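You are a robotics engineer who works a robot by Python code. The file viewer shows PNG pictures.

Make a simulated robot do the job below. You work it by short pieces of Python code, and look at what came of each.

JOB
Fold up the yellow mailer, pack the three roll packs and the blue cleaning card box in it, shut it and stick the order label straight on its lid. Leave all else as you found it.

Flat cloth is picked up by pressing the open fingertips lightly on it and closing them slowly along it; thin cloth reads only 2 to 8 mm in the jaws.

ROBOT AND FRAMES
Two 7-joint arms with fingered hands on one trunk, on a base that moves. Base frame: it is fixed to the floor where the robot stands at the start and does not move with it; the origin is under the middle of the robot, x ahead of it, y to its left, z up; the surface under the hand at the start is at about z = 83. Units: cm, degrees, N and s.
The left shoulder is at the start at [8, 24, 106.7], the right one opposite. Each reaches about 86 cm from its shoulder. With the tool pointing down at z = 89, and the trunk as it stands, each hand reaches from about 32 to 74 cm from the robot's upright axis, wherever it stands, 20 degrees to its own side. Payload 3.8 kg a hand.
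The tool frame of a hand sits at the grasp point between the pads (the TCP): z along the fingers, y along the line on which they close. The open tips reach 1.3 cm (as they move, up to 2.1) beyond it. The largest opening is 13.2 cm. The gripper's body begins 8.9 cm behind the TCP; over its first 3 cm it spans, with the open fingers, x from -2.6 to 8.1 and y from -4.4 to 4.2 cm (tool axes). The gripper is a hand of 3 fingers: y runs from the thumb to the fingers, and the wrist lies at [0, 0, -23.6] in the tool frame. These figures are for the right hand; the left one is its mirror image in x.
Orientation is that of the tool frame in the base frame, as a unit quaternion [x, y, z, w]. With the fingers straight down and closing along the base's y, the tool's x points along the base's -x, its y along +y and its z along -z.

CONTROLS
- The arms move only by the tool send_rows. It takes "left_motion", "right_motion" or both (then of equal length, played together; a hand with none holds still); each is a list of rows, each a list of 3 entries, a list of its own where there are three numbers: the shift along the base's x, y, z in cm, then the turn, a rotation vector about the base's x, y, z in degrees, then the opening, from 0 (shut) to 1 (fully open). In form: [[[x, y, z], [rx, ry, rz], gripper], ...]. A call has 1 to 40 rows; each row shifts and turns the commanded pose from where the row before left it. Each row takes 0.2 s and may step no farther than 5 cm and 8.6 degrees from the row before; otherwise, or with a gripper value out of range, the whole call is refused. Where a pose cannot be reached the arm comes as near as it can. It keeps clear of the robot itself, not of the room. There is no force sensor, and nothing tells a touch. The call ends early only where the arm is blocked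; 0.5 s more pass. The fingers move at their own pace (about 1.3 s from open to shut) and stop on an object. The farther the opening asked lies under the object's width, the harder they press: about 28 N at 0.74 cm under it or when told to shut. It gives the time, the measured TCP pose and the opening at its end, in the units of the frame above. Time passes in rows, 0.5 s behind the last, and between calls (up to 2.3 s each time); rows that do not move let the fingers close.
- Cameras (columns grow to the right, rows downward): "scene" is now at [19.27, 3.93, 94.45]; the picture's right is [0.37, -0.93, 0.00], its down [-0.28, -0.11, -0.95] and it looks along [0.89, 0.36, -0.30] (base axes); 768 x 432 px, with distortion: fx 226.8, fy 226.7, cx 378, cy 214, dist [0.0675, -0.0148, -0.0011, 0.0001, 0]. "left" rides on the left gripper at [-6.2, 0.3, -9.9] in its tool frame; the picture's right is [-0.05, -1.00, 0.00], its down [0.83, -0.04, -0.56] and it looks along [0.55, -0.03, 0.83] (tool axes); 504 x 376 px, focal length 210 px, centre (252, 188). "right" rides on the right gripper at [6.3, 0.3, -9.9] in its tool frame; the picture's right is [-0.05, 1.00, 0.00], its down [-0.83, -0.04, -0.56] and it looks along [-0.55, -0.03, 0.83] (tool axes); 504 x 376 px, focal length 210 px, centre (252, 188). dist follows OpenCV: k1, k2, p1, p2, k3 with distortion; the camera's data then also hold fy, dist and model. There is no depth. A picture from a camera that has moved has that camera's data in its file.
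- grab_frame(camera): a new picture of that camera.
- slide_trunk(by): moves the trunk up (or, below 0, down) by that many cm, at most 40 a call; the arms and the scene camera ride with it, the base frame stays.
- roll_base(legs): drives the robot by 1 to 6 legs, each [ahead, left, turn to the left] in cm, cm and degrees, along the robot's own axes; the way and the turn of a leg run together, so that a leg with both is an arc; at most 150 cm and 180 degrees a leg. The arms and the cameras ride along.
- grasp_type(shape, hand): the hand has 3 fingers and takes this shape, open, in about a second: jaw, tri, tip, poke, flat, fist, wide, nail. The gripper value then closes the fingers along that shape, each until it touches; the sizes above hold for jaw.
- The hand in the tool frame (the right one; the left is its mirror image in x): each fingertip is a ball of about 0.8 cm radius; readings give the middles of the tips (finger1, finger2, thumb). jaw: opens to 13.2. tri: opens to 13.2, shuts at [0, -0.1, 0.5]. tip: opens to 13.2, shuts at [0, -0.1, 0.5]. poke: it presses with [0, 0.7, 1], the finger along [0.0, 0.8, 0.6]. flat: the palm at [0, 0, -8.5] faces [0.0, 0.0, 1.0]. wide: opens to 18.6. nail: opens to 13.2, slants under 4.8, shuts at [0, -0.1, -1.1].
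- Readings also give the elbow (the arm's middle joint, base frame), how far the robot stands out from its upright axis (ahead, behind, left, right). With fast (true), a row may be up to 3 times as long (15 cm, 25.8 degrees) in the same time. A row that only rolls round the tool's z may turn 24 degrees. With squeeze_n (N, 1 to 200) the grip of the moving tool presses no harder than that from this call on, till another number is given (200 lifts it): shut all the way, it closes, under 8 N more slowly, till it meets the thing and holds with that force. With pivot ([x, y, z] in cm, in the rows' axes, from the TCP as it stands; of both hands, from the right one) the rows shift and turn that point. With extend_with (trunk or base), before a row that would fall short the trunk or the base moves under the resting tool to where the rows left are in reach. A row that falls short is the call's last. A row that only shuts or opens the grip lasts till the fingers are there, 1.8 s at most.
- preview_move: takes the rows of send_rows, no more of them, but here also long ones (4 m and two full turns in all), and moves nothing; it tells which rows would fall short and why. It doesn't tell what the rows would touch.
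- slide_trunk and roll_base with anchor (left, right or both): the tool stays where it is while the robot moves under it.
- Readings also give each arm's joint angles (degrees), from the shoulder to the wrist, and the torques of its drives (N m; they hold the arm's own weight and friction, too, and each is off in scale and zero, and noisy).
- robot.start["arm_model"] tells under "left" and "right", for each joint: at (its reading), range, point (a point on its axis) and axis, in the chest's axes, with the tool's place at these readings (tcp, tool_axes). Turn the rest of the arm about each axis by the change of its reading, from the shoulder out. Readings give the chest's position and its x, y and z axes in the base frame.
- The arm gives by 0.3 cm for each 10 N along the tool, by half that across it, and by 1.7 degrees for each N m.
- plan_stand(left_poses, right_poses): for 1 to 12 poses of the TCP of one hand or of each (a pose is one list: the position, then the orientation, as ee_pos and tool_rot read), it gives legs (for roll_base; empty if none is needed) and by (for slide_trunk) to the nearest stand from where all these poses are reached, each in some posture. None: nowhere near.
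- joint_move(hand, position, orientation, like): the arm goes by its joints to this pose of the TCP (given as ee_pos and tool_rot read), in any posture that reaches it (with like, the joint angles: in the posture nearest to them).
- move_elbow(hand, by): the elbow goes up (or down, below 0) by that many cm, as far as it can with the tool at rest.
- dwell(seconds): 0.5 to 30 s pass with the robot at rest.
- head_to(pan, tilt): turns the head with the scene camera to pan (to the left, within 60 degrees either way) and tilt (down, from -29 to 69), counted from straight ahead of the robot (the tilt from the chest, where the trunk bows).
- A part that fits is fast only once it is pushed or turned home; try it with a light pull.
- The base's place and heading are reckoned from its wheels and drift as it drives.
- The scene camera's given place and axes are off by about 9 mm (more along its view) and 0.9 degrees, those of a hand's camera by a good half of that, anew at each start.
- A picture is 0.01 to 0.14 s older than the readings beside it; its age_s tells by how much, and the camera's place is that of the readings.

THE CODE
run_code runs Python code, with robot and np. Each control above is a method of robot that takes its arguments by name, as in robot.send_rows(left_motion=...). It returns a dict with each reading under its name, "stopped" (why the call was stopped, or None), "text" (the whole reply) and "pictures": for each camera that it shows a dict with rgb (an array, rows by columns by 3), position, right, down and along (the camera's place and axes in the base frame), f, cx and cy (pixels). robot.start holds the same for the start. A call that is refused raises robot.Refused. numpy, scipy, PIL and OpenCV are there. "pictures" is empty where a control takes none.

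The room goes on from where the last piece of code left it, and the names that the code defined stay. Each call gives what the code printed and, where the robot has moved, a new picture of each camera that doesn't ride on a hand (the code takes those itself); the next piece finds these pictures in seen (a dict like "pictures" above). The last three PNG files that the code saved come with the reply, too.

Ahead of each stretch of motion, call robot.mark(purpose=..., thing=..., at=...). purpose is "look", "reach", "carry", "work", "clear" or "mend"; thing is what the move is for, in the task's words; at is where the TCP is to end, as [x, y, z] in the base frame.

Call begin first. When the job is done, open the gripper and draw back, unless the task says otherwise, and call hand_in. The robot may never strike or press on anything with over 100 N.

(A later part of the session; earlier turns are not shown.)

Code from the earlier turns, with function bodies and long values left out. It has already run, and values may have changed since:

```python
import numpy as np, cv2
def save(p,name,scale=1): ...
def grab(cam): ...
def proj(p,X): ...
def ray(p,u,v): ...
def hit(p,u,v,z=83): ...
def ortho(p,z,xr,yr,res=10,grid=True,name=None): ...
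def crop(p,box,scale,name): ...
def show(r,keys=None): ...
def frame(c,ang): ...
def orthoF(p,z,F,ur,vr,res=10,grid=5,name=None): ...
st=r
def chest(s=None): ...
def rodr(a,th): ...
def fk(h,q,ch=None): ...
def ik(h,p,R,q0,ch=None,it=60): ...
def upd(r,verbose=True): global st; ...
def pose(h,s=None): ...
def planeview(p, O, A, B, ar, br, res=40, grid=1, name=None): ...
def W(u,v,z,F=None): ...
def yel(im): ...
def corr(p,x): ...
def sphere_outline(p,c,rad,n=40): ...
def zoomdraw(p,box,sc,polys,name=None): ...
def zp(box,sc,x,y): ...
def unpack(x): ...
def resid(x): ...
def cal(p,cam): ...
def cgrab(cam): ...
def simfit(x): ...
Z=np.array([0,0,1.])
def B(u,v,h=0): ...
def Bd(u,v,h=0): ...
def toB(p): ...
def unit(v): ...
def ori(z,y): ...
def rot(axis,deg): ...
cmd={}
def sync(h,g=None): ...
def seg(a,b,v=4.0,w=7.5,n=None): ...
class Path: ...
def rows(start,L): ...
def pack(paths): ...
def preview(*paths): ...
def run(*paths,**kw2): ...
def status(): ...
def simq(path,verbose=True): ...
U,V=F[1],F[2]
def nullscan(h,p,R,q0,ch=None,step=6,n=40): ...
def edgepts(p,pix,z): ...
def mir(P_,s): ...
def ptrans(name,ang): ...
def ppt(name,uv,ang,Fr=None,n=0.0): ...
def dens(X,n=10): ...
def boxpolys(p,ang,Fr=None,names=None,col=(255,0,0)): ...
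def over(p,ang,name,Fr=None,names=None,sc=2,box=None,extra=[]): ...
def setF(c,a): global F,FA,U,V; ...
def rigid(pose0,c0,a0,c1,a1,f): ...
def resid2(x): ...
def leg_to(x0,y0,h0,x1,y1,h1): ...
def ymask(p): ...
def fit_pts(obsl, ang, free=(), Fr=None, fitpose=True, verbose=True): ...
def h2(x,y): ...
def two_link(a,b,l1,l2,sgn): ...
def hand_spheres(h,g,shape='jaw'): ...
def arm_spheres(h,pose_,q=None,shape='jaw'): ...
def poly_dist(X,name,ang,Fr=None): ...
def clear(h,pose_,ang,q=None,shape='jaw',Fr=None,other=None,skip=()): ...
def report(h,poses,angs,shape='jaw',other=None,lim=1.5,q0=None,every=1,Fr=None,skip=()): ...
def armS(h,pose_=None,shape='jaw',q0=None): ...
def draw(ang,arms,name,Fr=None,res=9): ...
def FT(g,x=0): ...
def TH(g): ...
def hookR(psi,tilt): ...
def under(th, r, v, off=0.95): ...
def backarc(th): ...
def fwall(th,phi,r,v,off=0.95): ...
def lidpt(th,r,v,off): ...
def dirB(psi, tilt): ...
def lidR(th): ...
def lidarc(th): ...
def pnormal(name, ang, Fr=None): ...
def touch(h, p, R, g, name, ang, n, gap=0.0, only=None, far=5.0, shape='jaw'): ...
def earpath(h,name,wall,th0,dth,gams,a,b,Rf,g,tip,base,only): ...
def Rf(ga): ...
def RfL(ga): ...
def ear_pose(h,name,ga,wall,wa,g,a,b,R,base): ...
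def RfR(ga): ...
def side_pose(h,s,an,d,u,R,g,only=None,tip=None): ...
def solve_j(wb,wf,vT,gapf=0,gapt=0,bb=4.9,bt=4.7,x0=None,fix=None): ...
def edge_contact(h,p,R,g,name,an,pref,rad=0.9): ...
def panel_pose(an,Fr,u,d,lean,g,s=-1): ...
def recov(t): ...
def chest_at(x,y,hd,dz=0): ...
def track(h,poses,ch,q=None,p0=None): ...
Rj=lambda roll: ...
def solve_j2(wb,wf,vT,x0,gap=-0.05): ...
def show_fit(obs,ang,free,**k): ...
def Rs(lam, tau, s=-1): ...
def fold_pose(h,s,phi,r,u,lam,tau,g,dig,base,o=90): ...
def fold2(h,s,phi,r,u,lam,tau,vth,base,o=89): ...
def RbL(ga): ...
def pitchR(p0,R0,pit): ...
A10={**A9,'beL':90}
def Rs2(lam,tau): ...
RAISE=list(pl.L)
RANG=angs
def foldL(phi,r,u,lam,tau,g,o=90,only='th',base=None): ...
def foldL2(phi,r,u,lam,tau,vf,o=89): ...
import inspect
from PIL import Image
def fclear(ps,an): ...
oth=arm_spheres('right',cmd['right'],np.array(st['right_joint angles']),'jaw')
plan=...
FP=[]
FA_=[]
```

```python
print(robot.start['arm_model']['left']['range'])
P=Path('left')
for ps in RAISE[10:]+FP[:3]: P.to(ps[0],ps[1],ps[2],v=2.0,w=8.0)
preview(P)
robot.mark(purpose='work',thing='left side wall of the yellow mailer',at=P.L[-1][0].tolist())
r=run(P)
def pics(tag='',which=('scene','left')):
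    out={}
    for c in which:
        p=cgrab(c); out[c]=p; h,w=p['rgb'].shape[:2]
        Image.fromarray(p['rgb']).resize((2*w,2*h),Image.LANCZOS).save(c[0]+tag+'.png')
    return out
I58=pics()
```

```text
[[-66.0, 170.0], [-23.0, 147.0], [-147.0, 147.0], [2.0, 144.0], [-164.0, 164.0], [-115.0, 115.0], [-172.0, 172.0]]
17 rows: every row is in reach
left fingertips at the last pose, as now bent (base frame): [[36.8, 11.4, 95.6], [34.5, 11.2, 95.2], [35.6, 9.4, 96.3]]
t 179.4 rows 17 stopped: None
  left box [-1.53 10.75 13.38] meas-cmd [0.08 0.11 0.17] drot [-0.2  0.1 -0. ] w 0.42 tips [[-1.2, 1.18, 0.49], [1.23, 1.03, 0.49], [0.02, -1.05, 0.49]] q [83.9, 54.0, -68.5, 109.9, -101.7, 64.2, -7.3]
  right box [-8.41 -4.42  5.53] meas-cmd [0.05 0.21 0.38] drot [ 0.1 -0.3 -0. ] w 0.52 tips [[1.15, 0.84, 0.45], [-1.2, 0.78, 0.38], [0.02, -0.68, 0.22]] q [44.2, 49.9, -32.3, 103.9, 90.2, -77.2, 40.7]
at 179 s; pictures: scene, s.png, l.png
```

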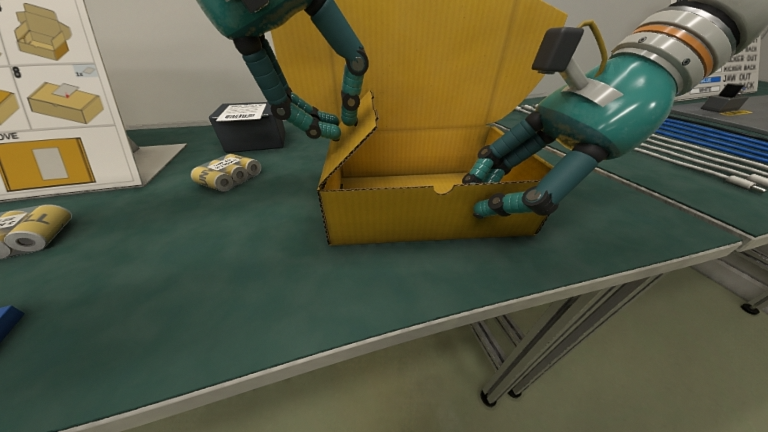

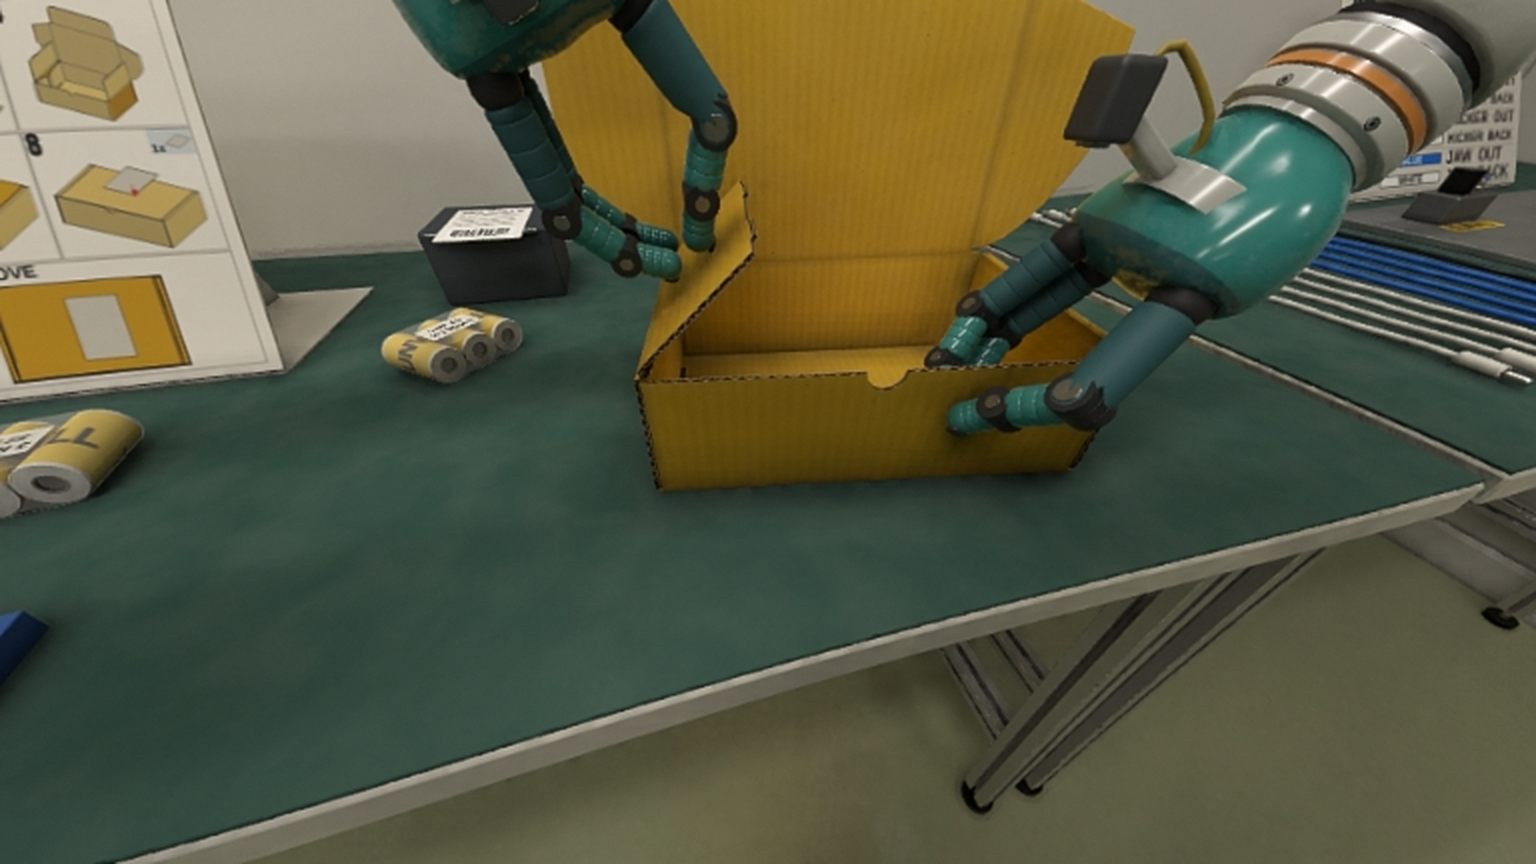

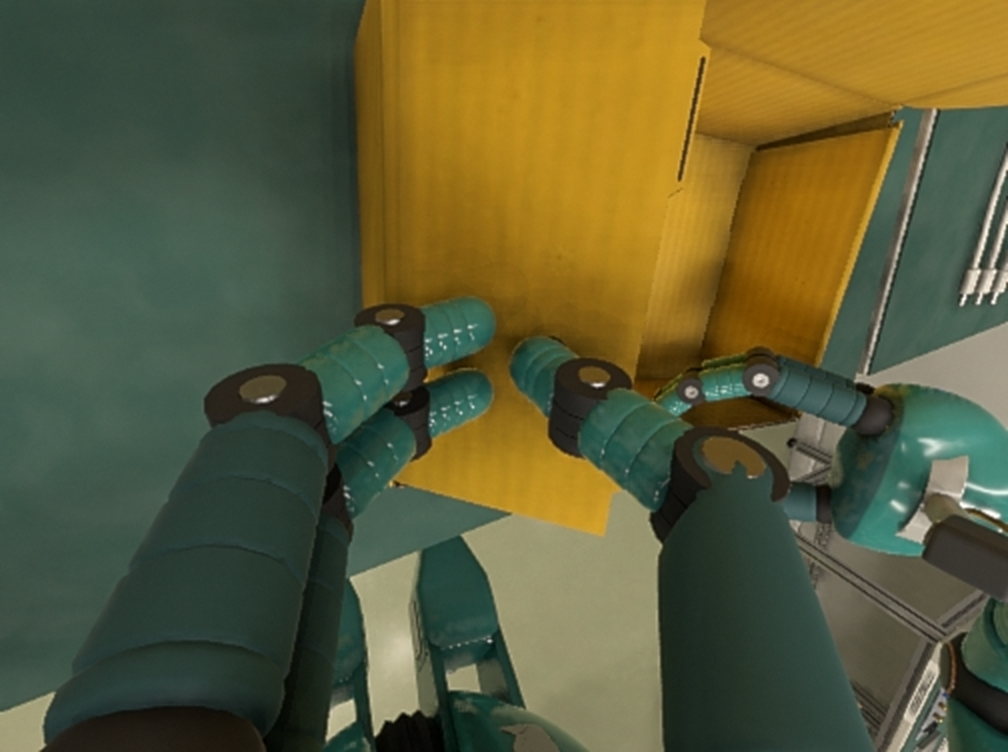

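```python
P=Path('left')
for ps in FP[3:9]: P.to(ps[0],ps[1],ps[2],v=1.5,w=6.0,n=2)
preview(P)
robot.mark(purpose='work',thing='left inner wall of the yellow mailer',at=P.L[-1][0].tolist())
r=run(P)
I59=pics()
over(I59['left'],FA_[8],'lo.png')
```

```text
12 rows: every row is in reach
left fingertips at the last pose, as now bent (base frame): [[36.8, 12.2, 92.2], [34.5, 12.3, 91.7], [35.6, 10.2, 91.6]]
t 182.3 rows 12 stopped: None
  left box [-1.53 11.26  9.32] meas-cmd [0.08 0.01 0.17] drot [-0.5  0.3  0. ] w 7.31 tips [[-1.24, 4.23, 0.49], [1.26, 4.18, 0.51], [-0.03, -5.23, 0.34]] q [97.0, 32.7, -83.5, 93.3, -103.3, 90.6, -5.7]
  right box [-8.43 -4.43  5.53] meas-cmd [0.03 0.2  0.38] drot [ 0.2 -0.3 -0.2] w 0.48 tips [[1.15, 0.84, 0.45], [-1.2, 0.78, 0.38], [-0.04, -0.59, 0.14]] q [44.2, 49.9, -32.3, 104.0, 90.2, -77.2, 40.7]
at 182 s; pictures: scene, s.png, l.png, lo.png
```

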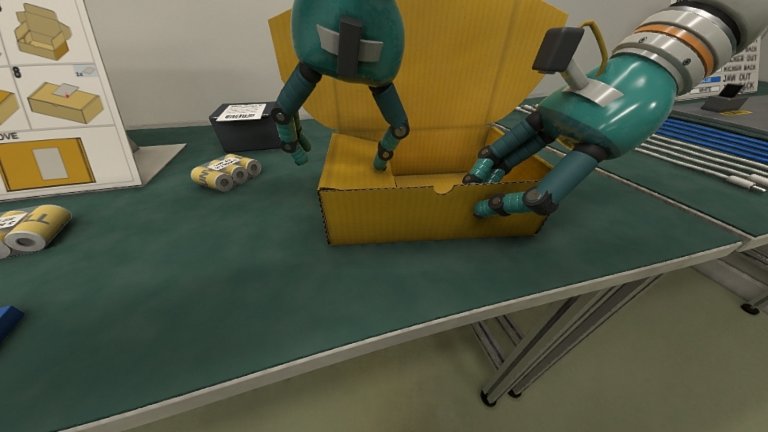

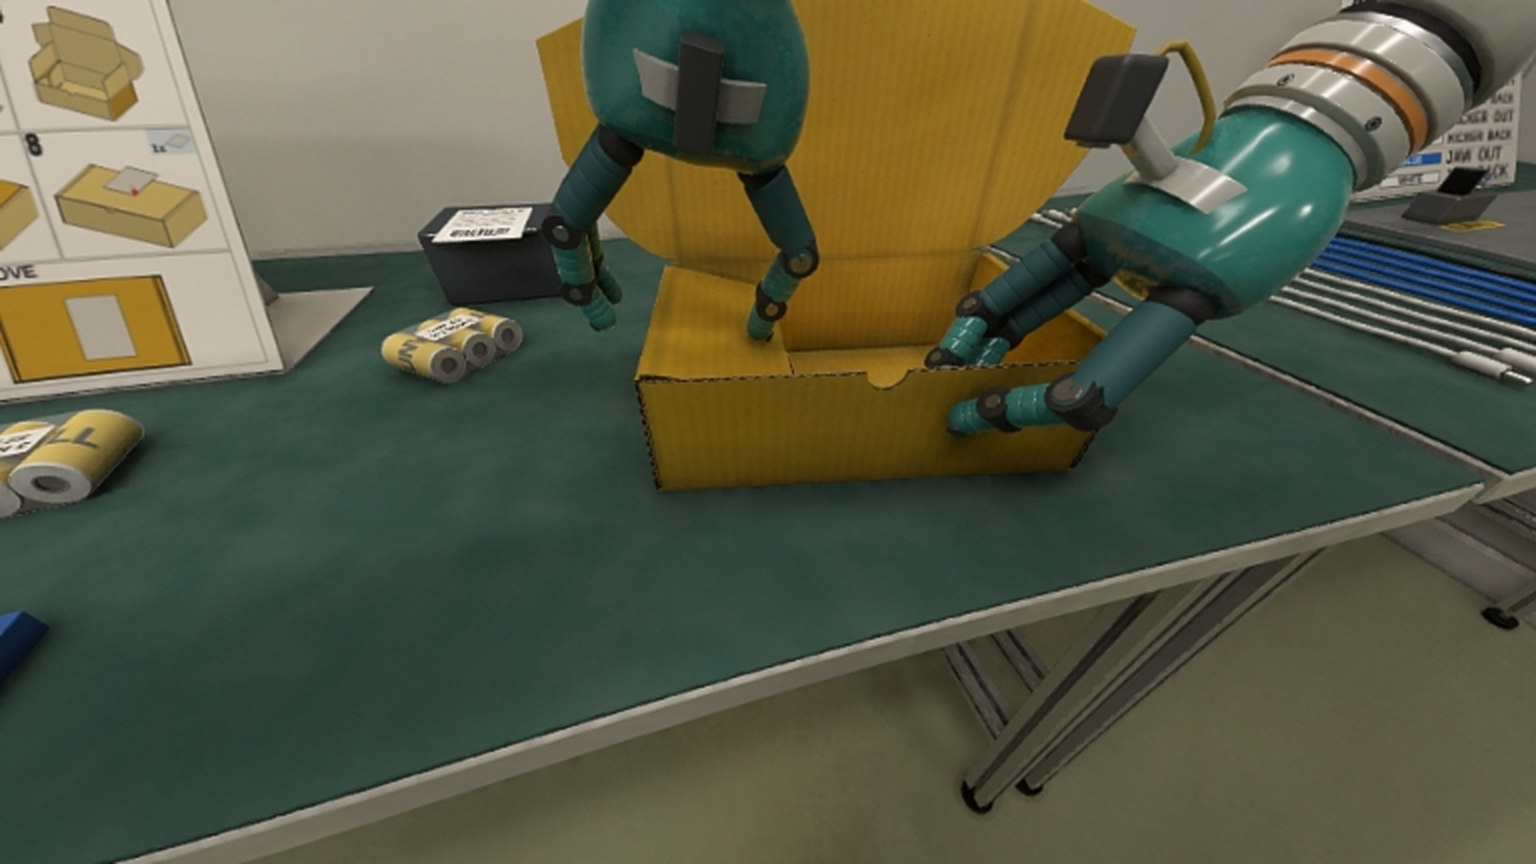

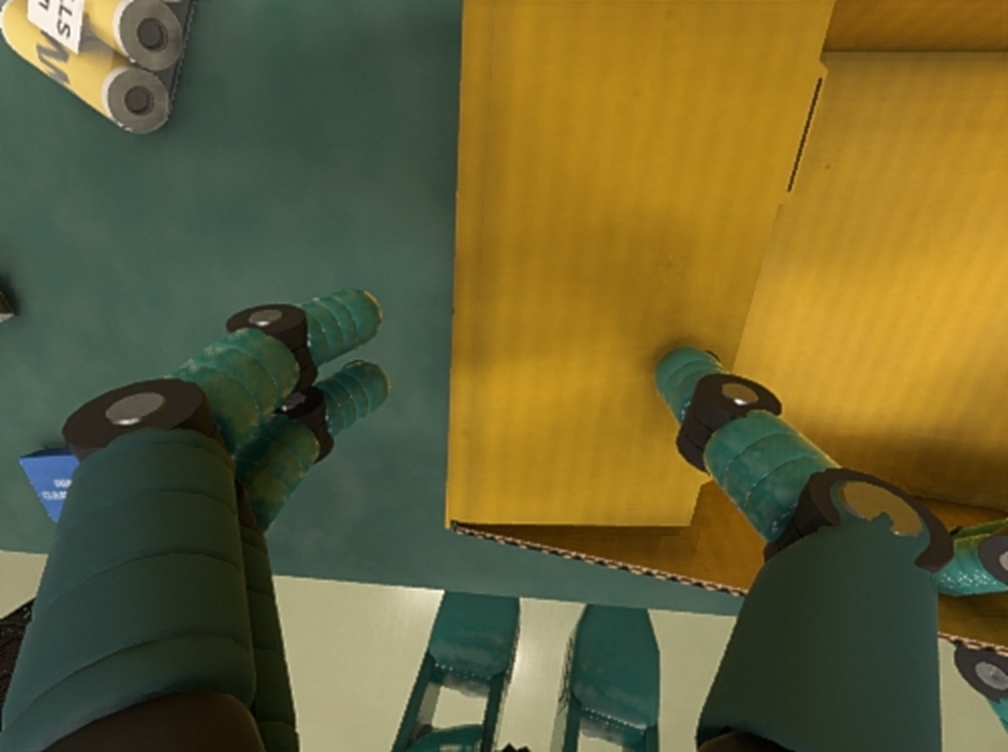

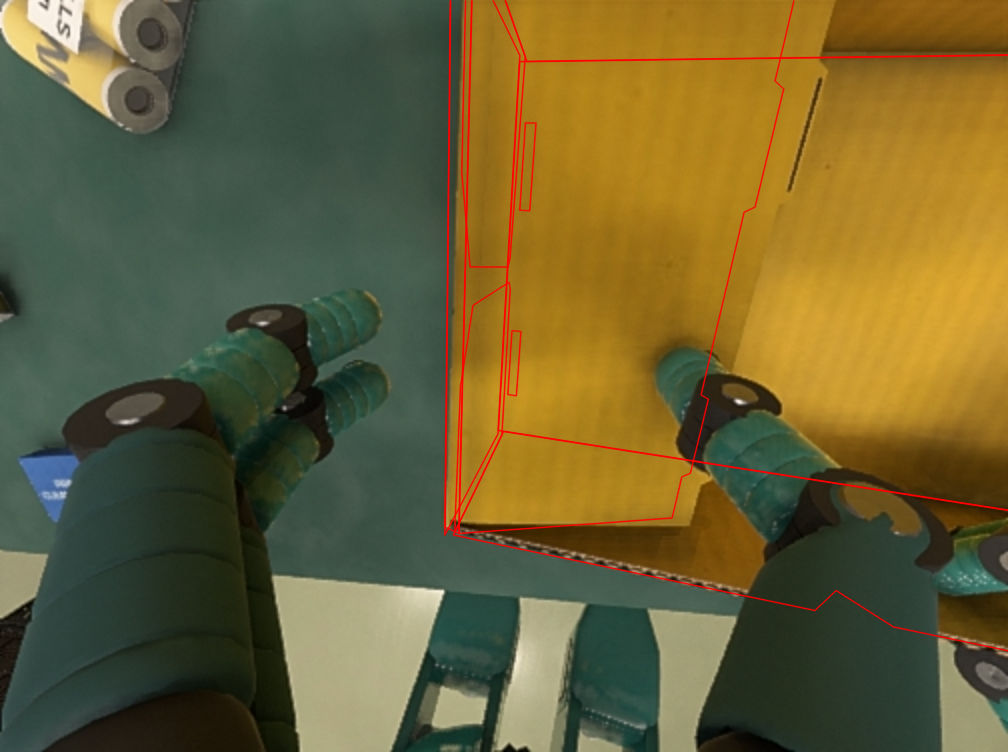

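```python
P=Path('left')
for ps in FP[9:15]: P.to(ps[0],ps[1],ps[2],n=2)
preview(P)
robot.mark(purpose='work',thing='left inner wall of the yellow mailer',at=P.L[-1][0].tolist())
r=run(P)
I60=pics(which=('scene','left','right'))
over(I60['left'],FA_[14],'lo.png')
```

```text
12 rows: every row is in reach
left fingertips at the last pose, as now bent (base frame): [[37.0, 16.3, 87.3], [34.7, 16.4, 86.7], [35.4, 6.9, 87.2]]
t 185.2 rows 12 stopped: None
  left box [-1.56 12.22  4.45] meas-cmd [0.05 0.02 0.  ] drot [-0.1  0.1 -0. ] w 2.41 tips [[-1.19, 1.61, 0.4], [1.19, 1.68, 0.41], [0.01, -1.86, 0.32]] q [88.1, 40.4, -82.0, 100.0, -109.5, 77.2, -4.5]
  right box [-8.53 -4.35  5.52] meas-cmd [-0.06  0.29  0.37] drot [ 0.2 -0.3 -0.2] w 0.47 tips [[1.15, 0.84, 0.45], [-1.2, 0.78, 0.38], [-0.04, -0.59, 0.14]] q [44.2, 49.9, -32.3, 104.0, 90.2, -77.2, 40.7]
at 185 s; pictures: scene, l.png, r.png, lo.png
```

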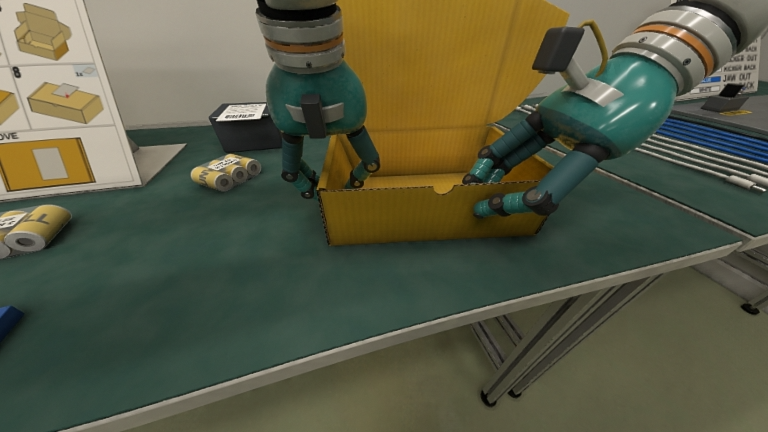

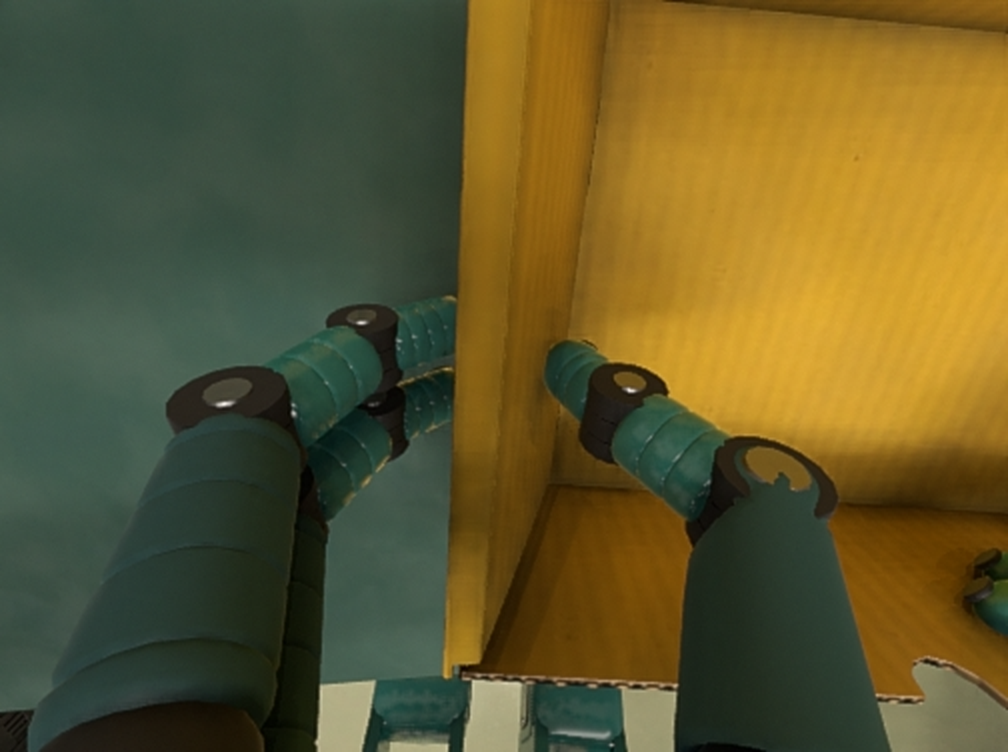

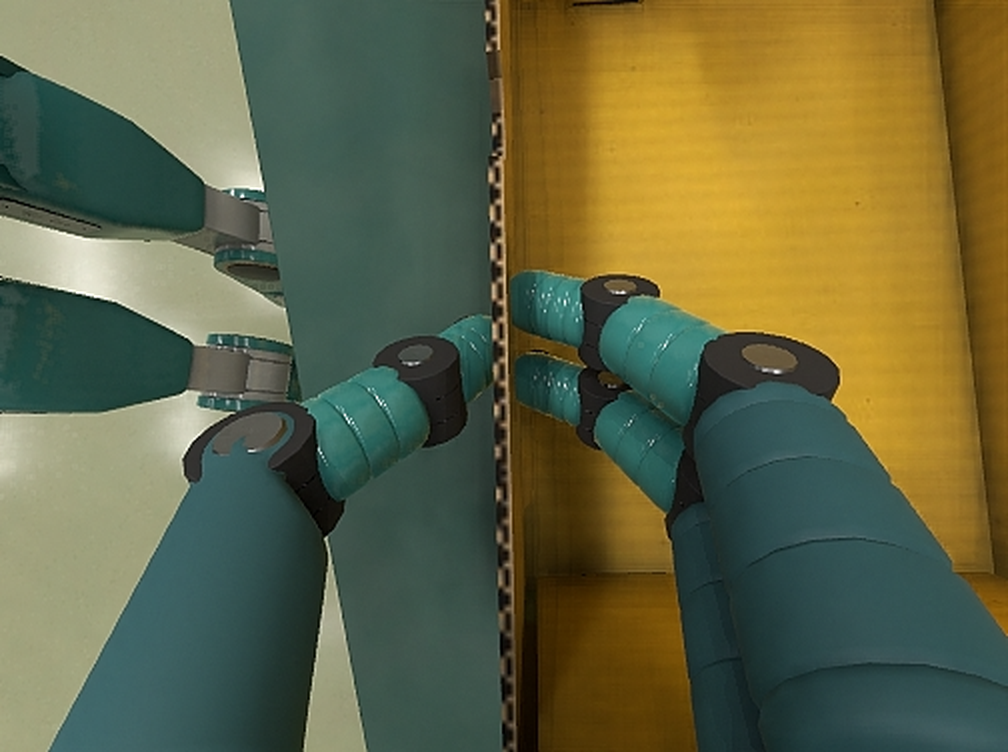

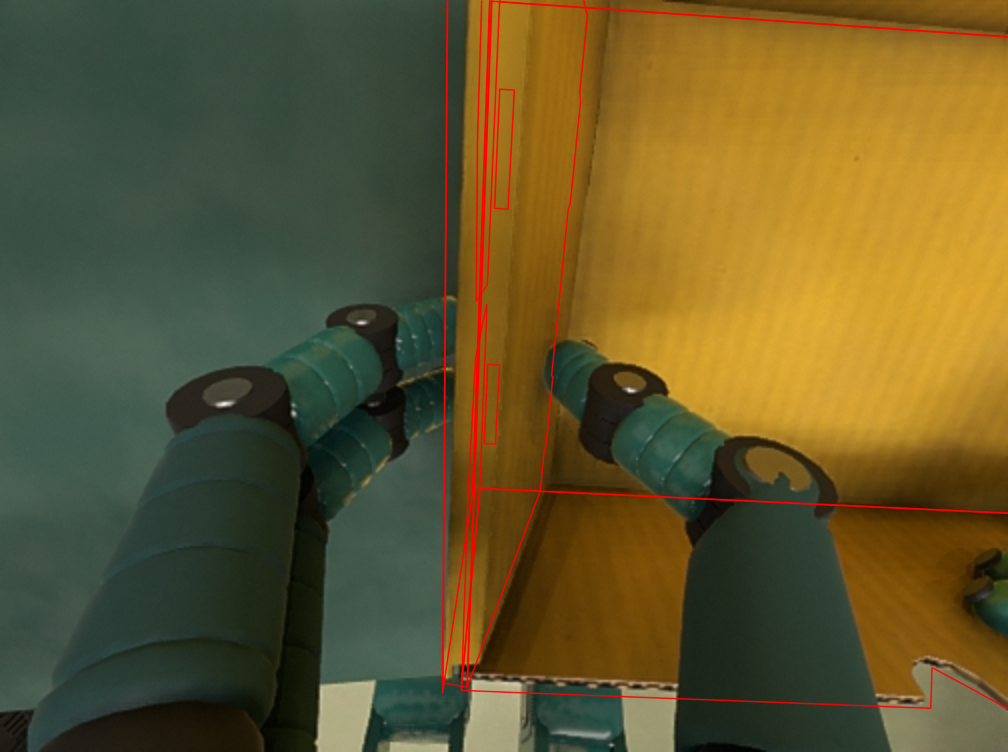

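```python
P=Path('left')
R0=Rs2(14,0)
P.to(B(-1.6,12.7,4.1),R0,0.0,n=2).wait(3)
piv=np.array([0,1.1,0.5]); X=B(-1.6,12.7,4.1)+R0@piv
for t in (5,10,15): P.to(X,Rs2(14,t),0.0,n=1,tip=piv)
P.wait(2)
preview(P)
robot.mark(purpose='work',thing='left inner wall of the yellow mailer',at=P.L[-1][0].tolist())
r=run(P,squeeze_n=200)
I61=pics(which=('scene','left'))
A11={**A10,'oL':90,'sL':90,'iL':90,'beL':90,'feL':90}
over(I61['left'],A11,'lo.png')
```

```text
10 rows: every row is in reach
left fingertips at the last pose, as now bent (base frame): [[36.9, 14.3, 86.9], [34.6, 14.3, 86.3], [35.6, 10.9, 87.6]]
t 187.4 rows 10 stopped: None
  left box [-1.59 12.96  4.41] meas-cmd [0.01 0.1  0.04] drot [ 0.1  0.  -0. ] w 1.53 tips [[-1.21, 0.89, 0.21], [1.21, 1.1, 0.32], [0.01, -1.22, 0.14]] q [80.5, 50.1, -77.2, 106.6, -110.9, 63.5, -6.3]
  right box [-8.53 -4.35  5.52] meas-cmd [-0.06  0.29  0.37] drot [ 0.2 -0.1 -0.1] w 0.47 tips [[1.15, 0.84, 0.45], [-1.2, 0.78, 0.38], [-0.04, -0.59, 0.14]] q [44.2, 49.9, -32.3, 104.0, 90.2, -77.2, 40.7]
at 187 s; pictures: scene, s.png, l.png, lo.png
```

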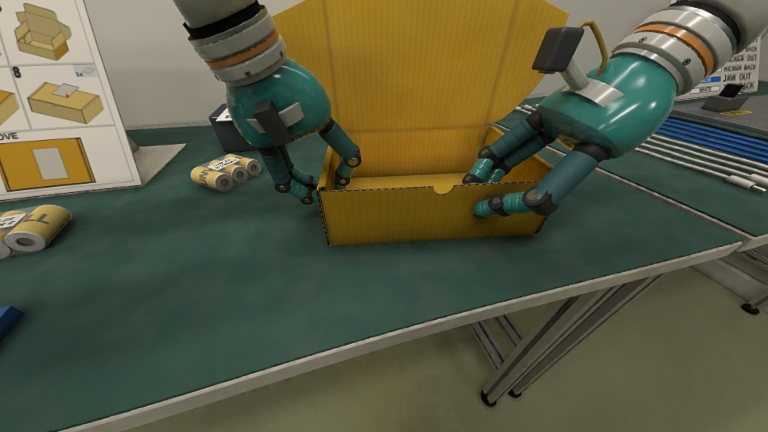

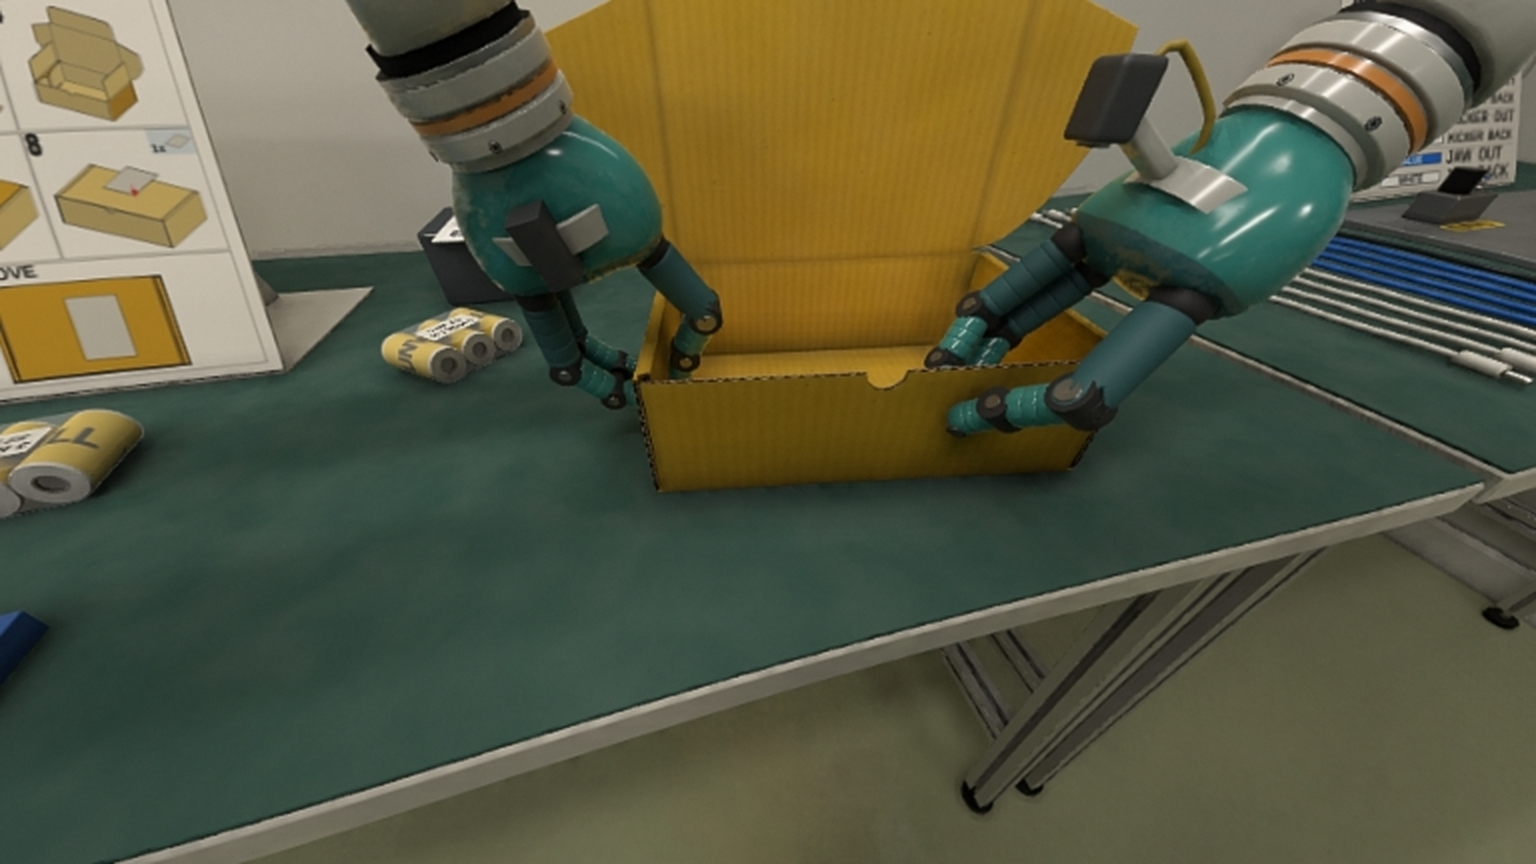

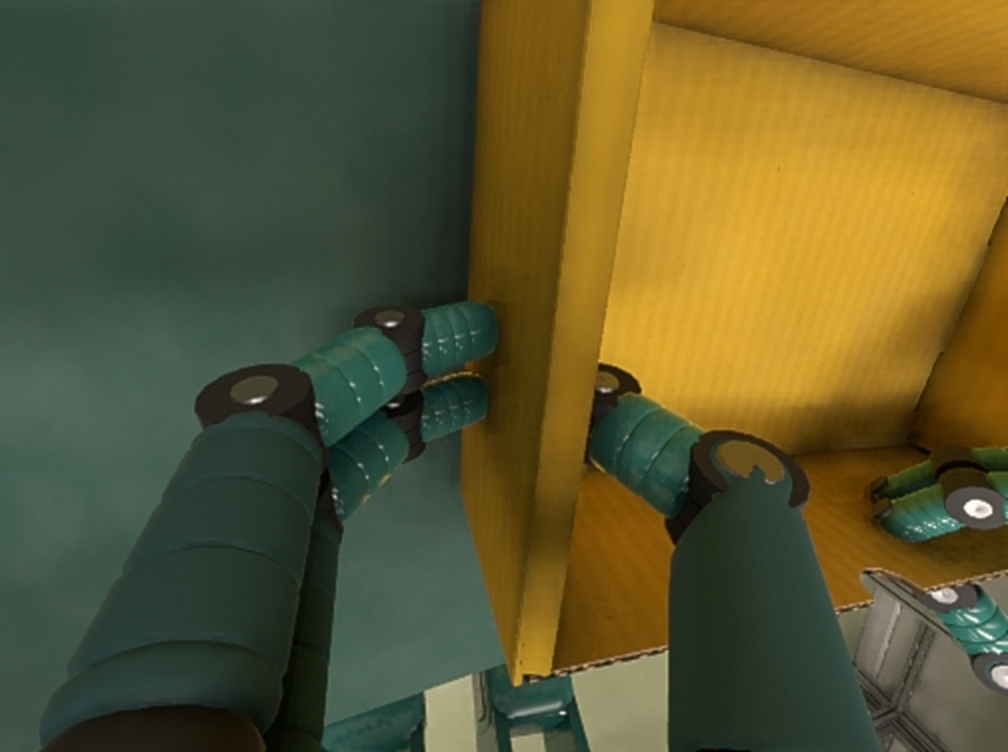

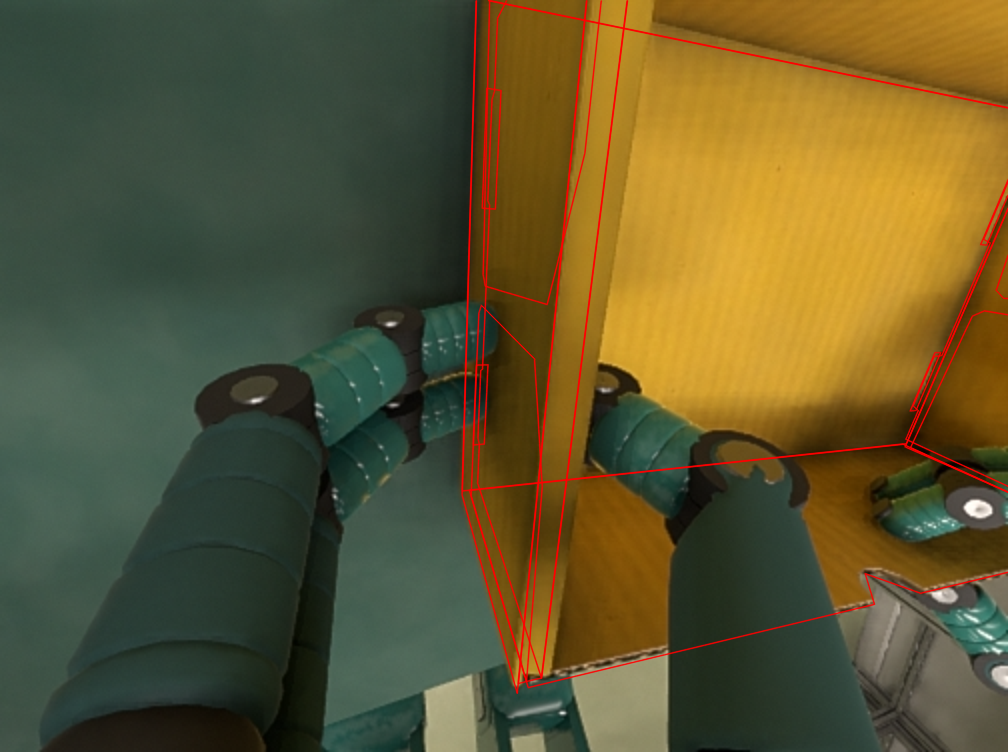

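```python
P=Path('left')
for t,dz in ((9,0.1),(3,0.3),(-2,0.5),(-2,0.65)): P.to(X-dz*Z,Rs2(14,t),0.0,n=1,tip=piv)
P.wait(1)
robot.mark(purpose='work',thing='left inner wall of the yellow mailer, tabs into their slots',at=P.L[-1][0].tolist())
r=run(P)
I62=pics(which=('scene','left','right'))
over(I62['left'],A11,'lo.png')
print(r['text'])
```

```text
t 188.9 rows 5 stopped: None
  left box [-1.61 12.71  4.04] meas-cmd [-0.01  0.03  0.63] drot [-0.2 -0.4 -0.1] w 1.43 tips [[-1.15, 0.89, 0.23], [1.17, 0.95, 0.31], [0.06, -1.01, 0.07]] q [88.9, 40.0, -83.4, 99.9, -110.0, 78.0, -3.9]
  right box [-8.54 -4.34  5.51] meas-cmd [-0.07  0.3   0.36] drot [ 0.2 -0.3 -0.2] w 0.47 tips [[1.15, 0.84, 0.45], [-1.2, 0.78, 0.38], [-0.04, -0.59, 0.14]] q [44.3, 49.9, -32.2, 103.9, 90.2, -77.2, 40.7]
t: 188.9
left_ee_pos: [35.5, 12.61, 87.04]
left_tool_rot: [0.02, 0.992, 0.013, 0.126]
left_grip_width: 1.43
left_shape: jaw
left_fingertips: [[-1.15, 0.89, 0.23], [1.17, 0.95, 0.31], [0.06, -1.01, 0.07]]
left_joint angles: [88.9, 40.0, -83.4, 99.9, -110.0, 78.0, -3.9]
left_joint torques: [9.93, 2.81, 3.37, -0.41, 0.09, -0.89, 0.22]
left_elbow: [24.68, 40.67, 116.54]
right_ee_pos: [27.97, -4.18, 88.51]
right_tool_rot: [0.679, 0.657, 0.237, -0.226]
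right_grip_width: 0.47
right_shape: jaw
right_fingertips: [[1.15, 0.84, 0.45], [-1.2, 0.78, 0.38], [-0.04, -0.59, 0.14]]
right_joint angles: [44.3, 49.9, -32.2, 103.9, 90.2, -77.2, 40.7]
right_joint torques: [9.05, 8.36, 3.34, 3.4, -0.26, -0.81, 0.17]
right_elbow: [3.33, -35.52, 101.73]
left joints allow a turn about the tool's z of: [170.0, -210.0]
trunk travel left (down, up): [-47.4, 0.7]
robot x, y, heading: [-13.29, 11.63, -6.5]
stands out: [53.8, 28.0, 39.6, 52.8]
chest position: [-14.29, 11.85, 117.72]
chest axes: [[0.9812, -0.1112, -0.1579], [0.1126, 0.9936, -0.0003], [0.1569, -0.0175, 0.9875]]
head pan, tilt: [0.0, 38.1]
at 189 s; pictures: scene, l.png, r.png, lo.png
```

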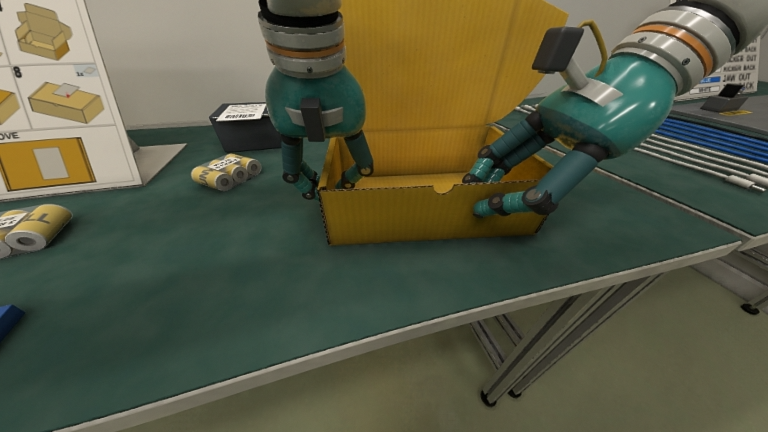

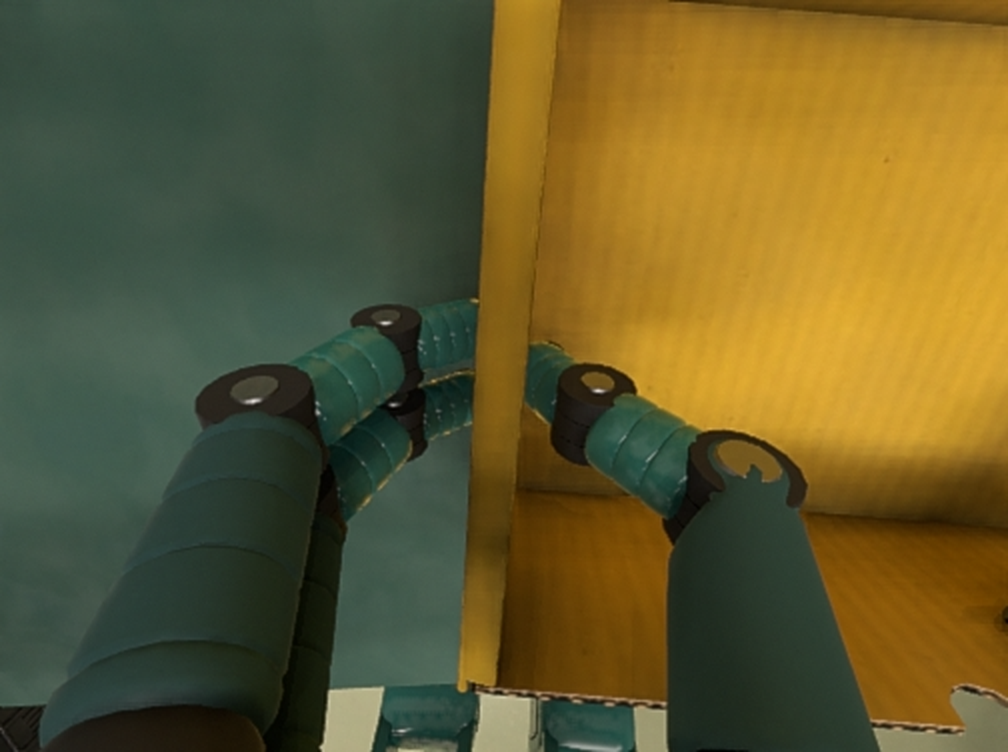

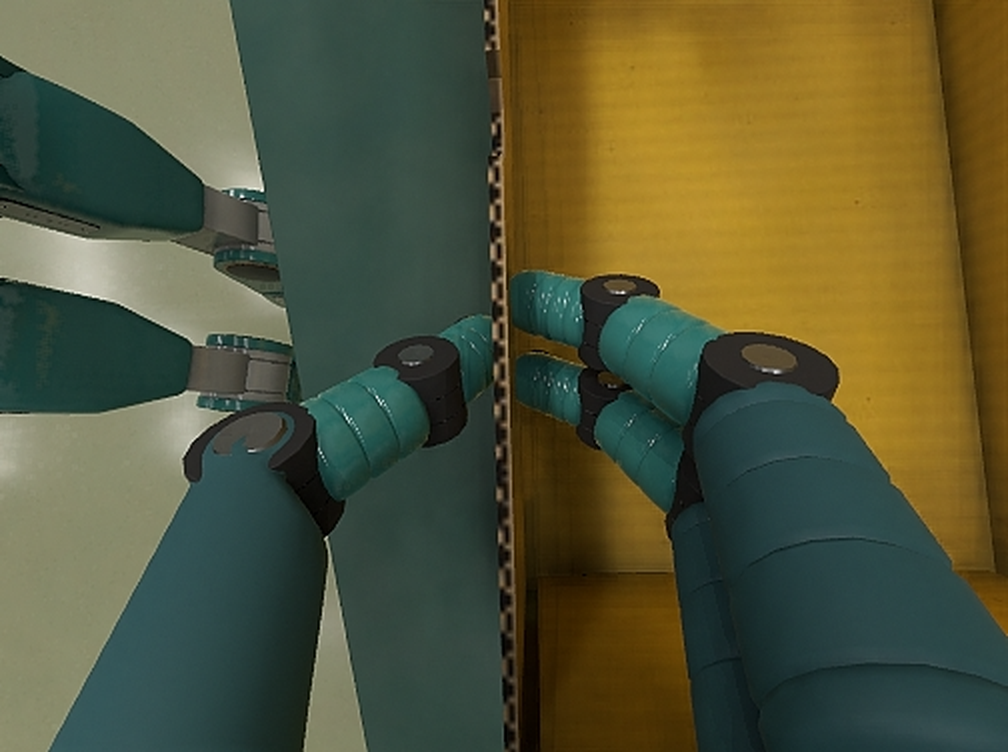

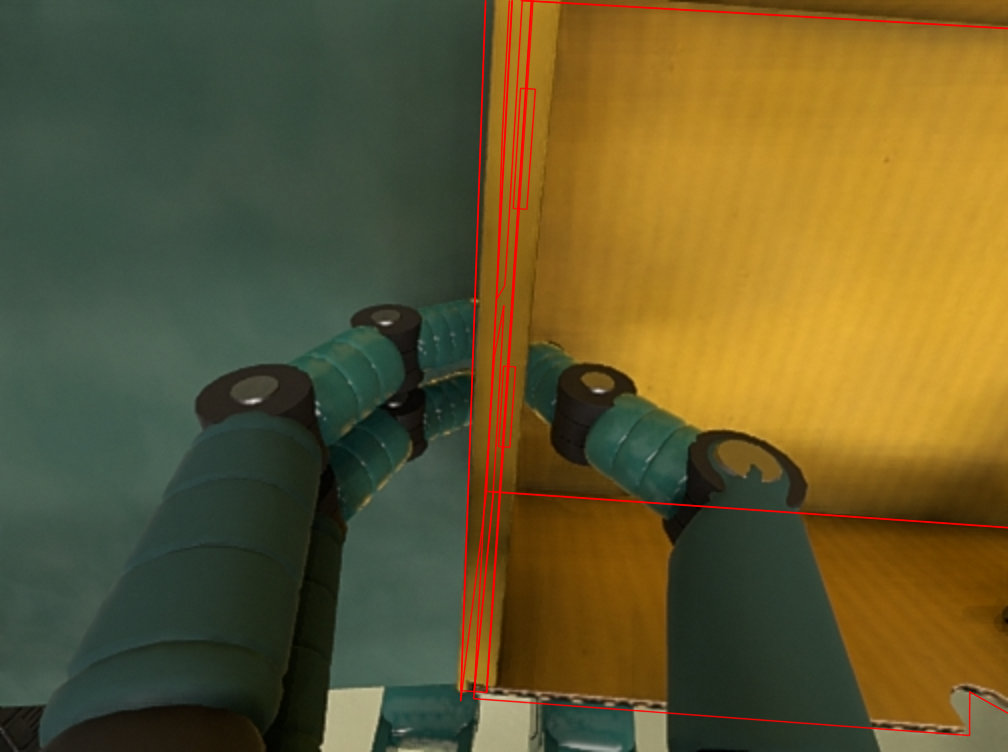

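```python
P=Path('left')
P.to(B(-1.6,12.7,4.05),Rs2(14,-2),0.0,n=1)
P.to(B(-1.6,12.7,4.1),Rs2(14,-3),0.25,n=2)
P.to(B(-1.7,12.0,6.5),Rs2(14,-8),0.36,n=3)
robot.mark(purpose='clear',thing='left side wall of the yellow mailer',at=P.L[-1][0].tolist())
r=run(P)
I63=pics(which=('scene','left'))
over(I63['left'],A11,'lo.png')
```

```text
t 191.0 rows 6 stopped: None
  left box [-1.67 12.14  6.55] meas-cmd [0.03 0.14 0.05] drot [-0.5  0.2 -0. ] w 4.77 tips [[-1.21, 3.22, 0.46], [1.11, 3.25, 0.39], [0.01, -3.34, 0.39]] q [93.3, 36.3, -83.6, 96.9, -106.2, 84.9, -4.5]
  right box [-8.54 -4.34  5.51] meas-cmd [-0.07  0.3   0.36] drot [ 0.1 -0.2  0. ] w 0.52 tips [[1.15, 0.84, 0.45], [-1.2, 0.78, 0.38], [-0.04, -0.59, 0.14]] q [44.3, 50.0, -32.2, 104.1, 90.2, -77.3, 40.9]
at 191 s; pictures: scene, s.png, l.png, lo.png
```

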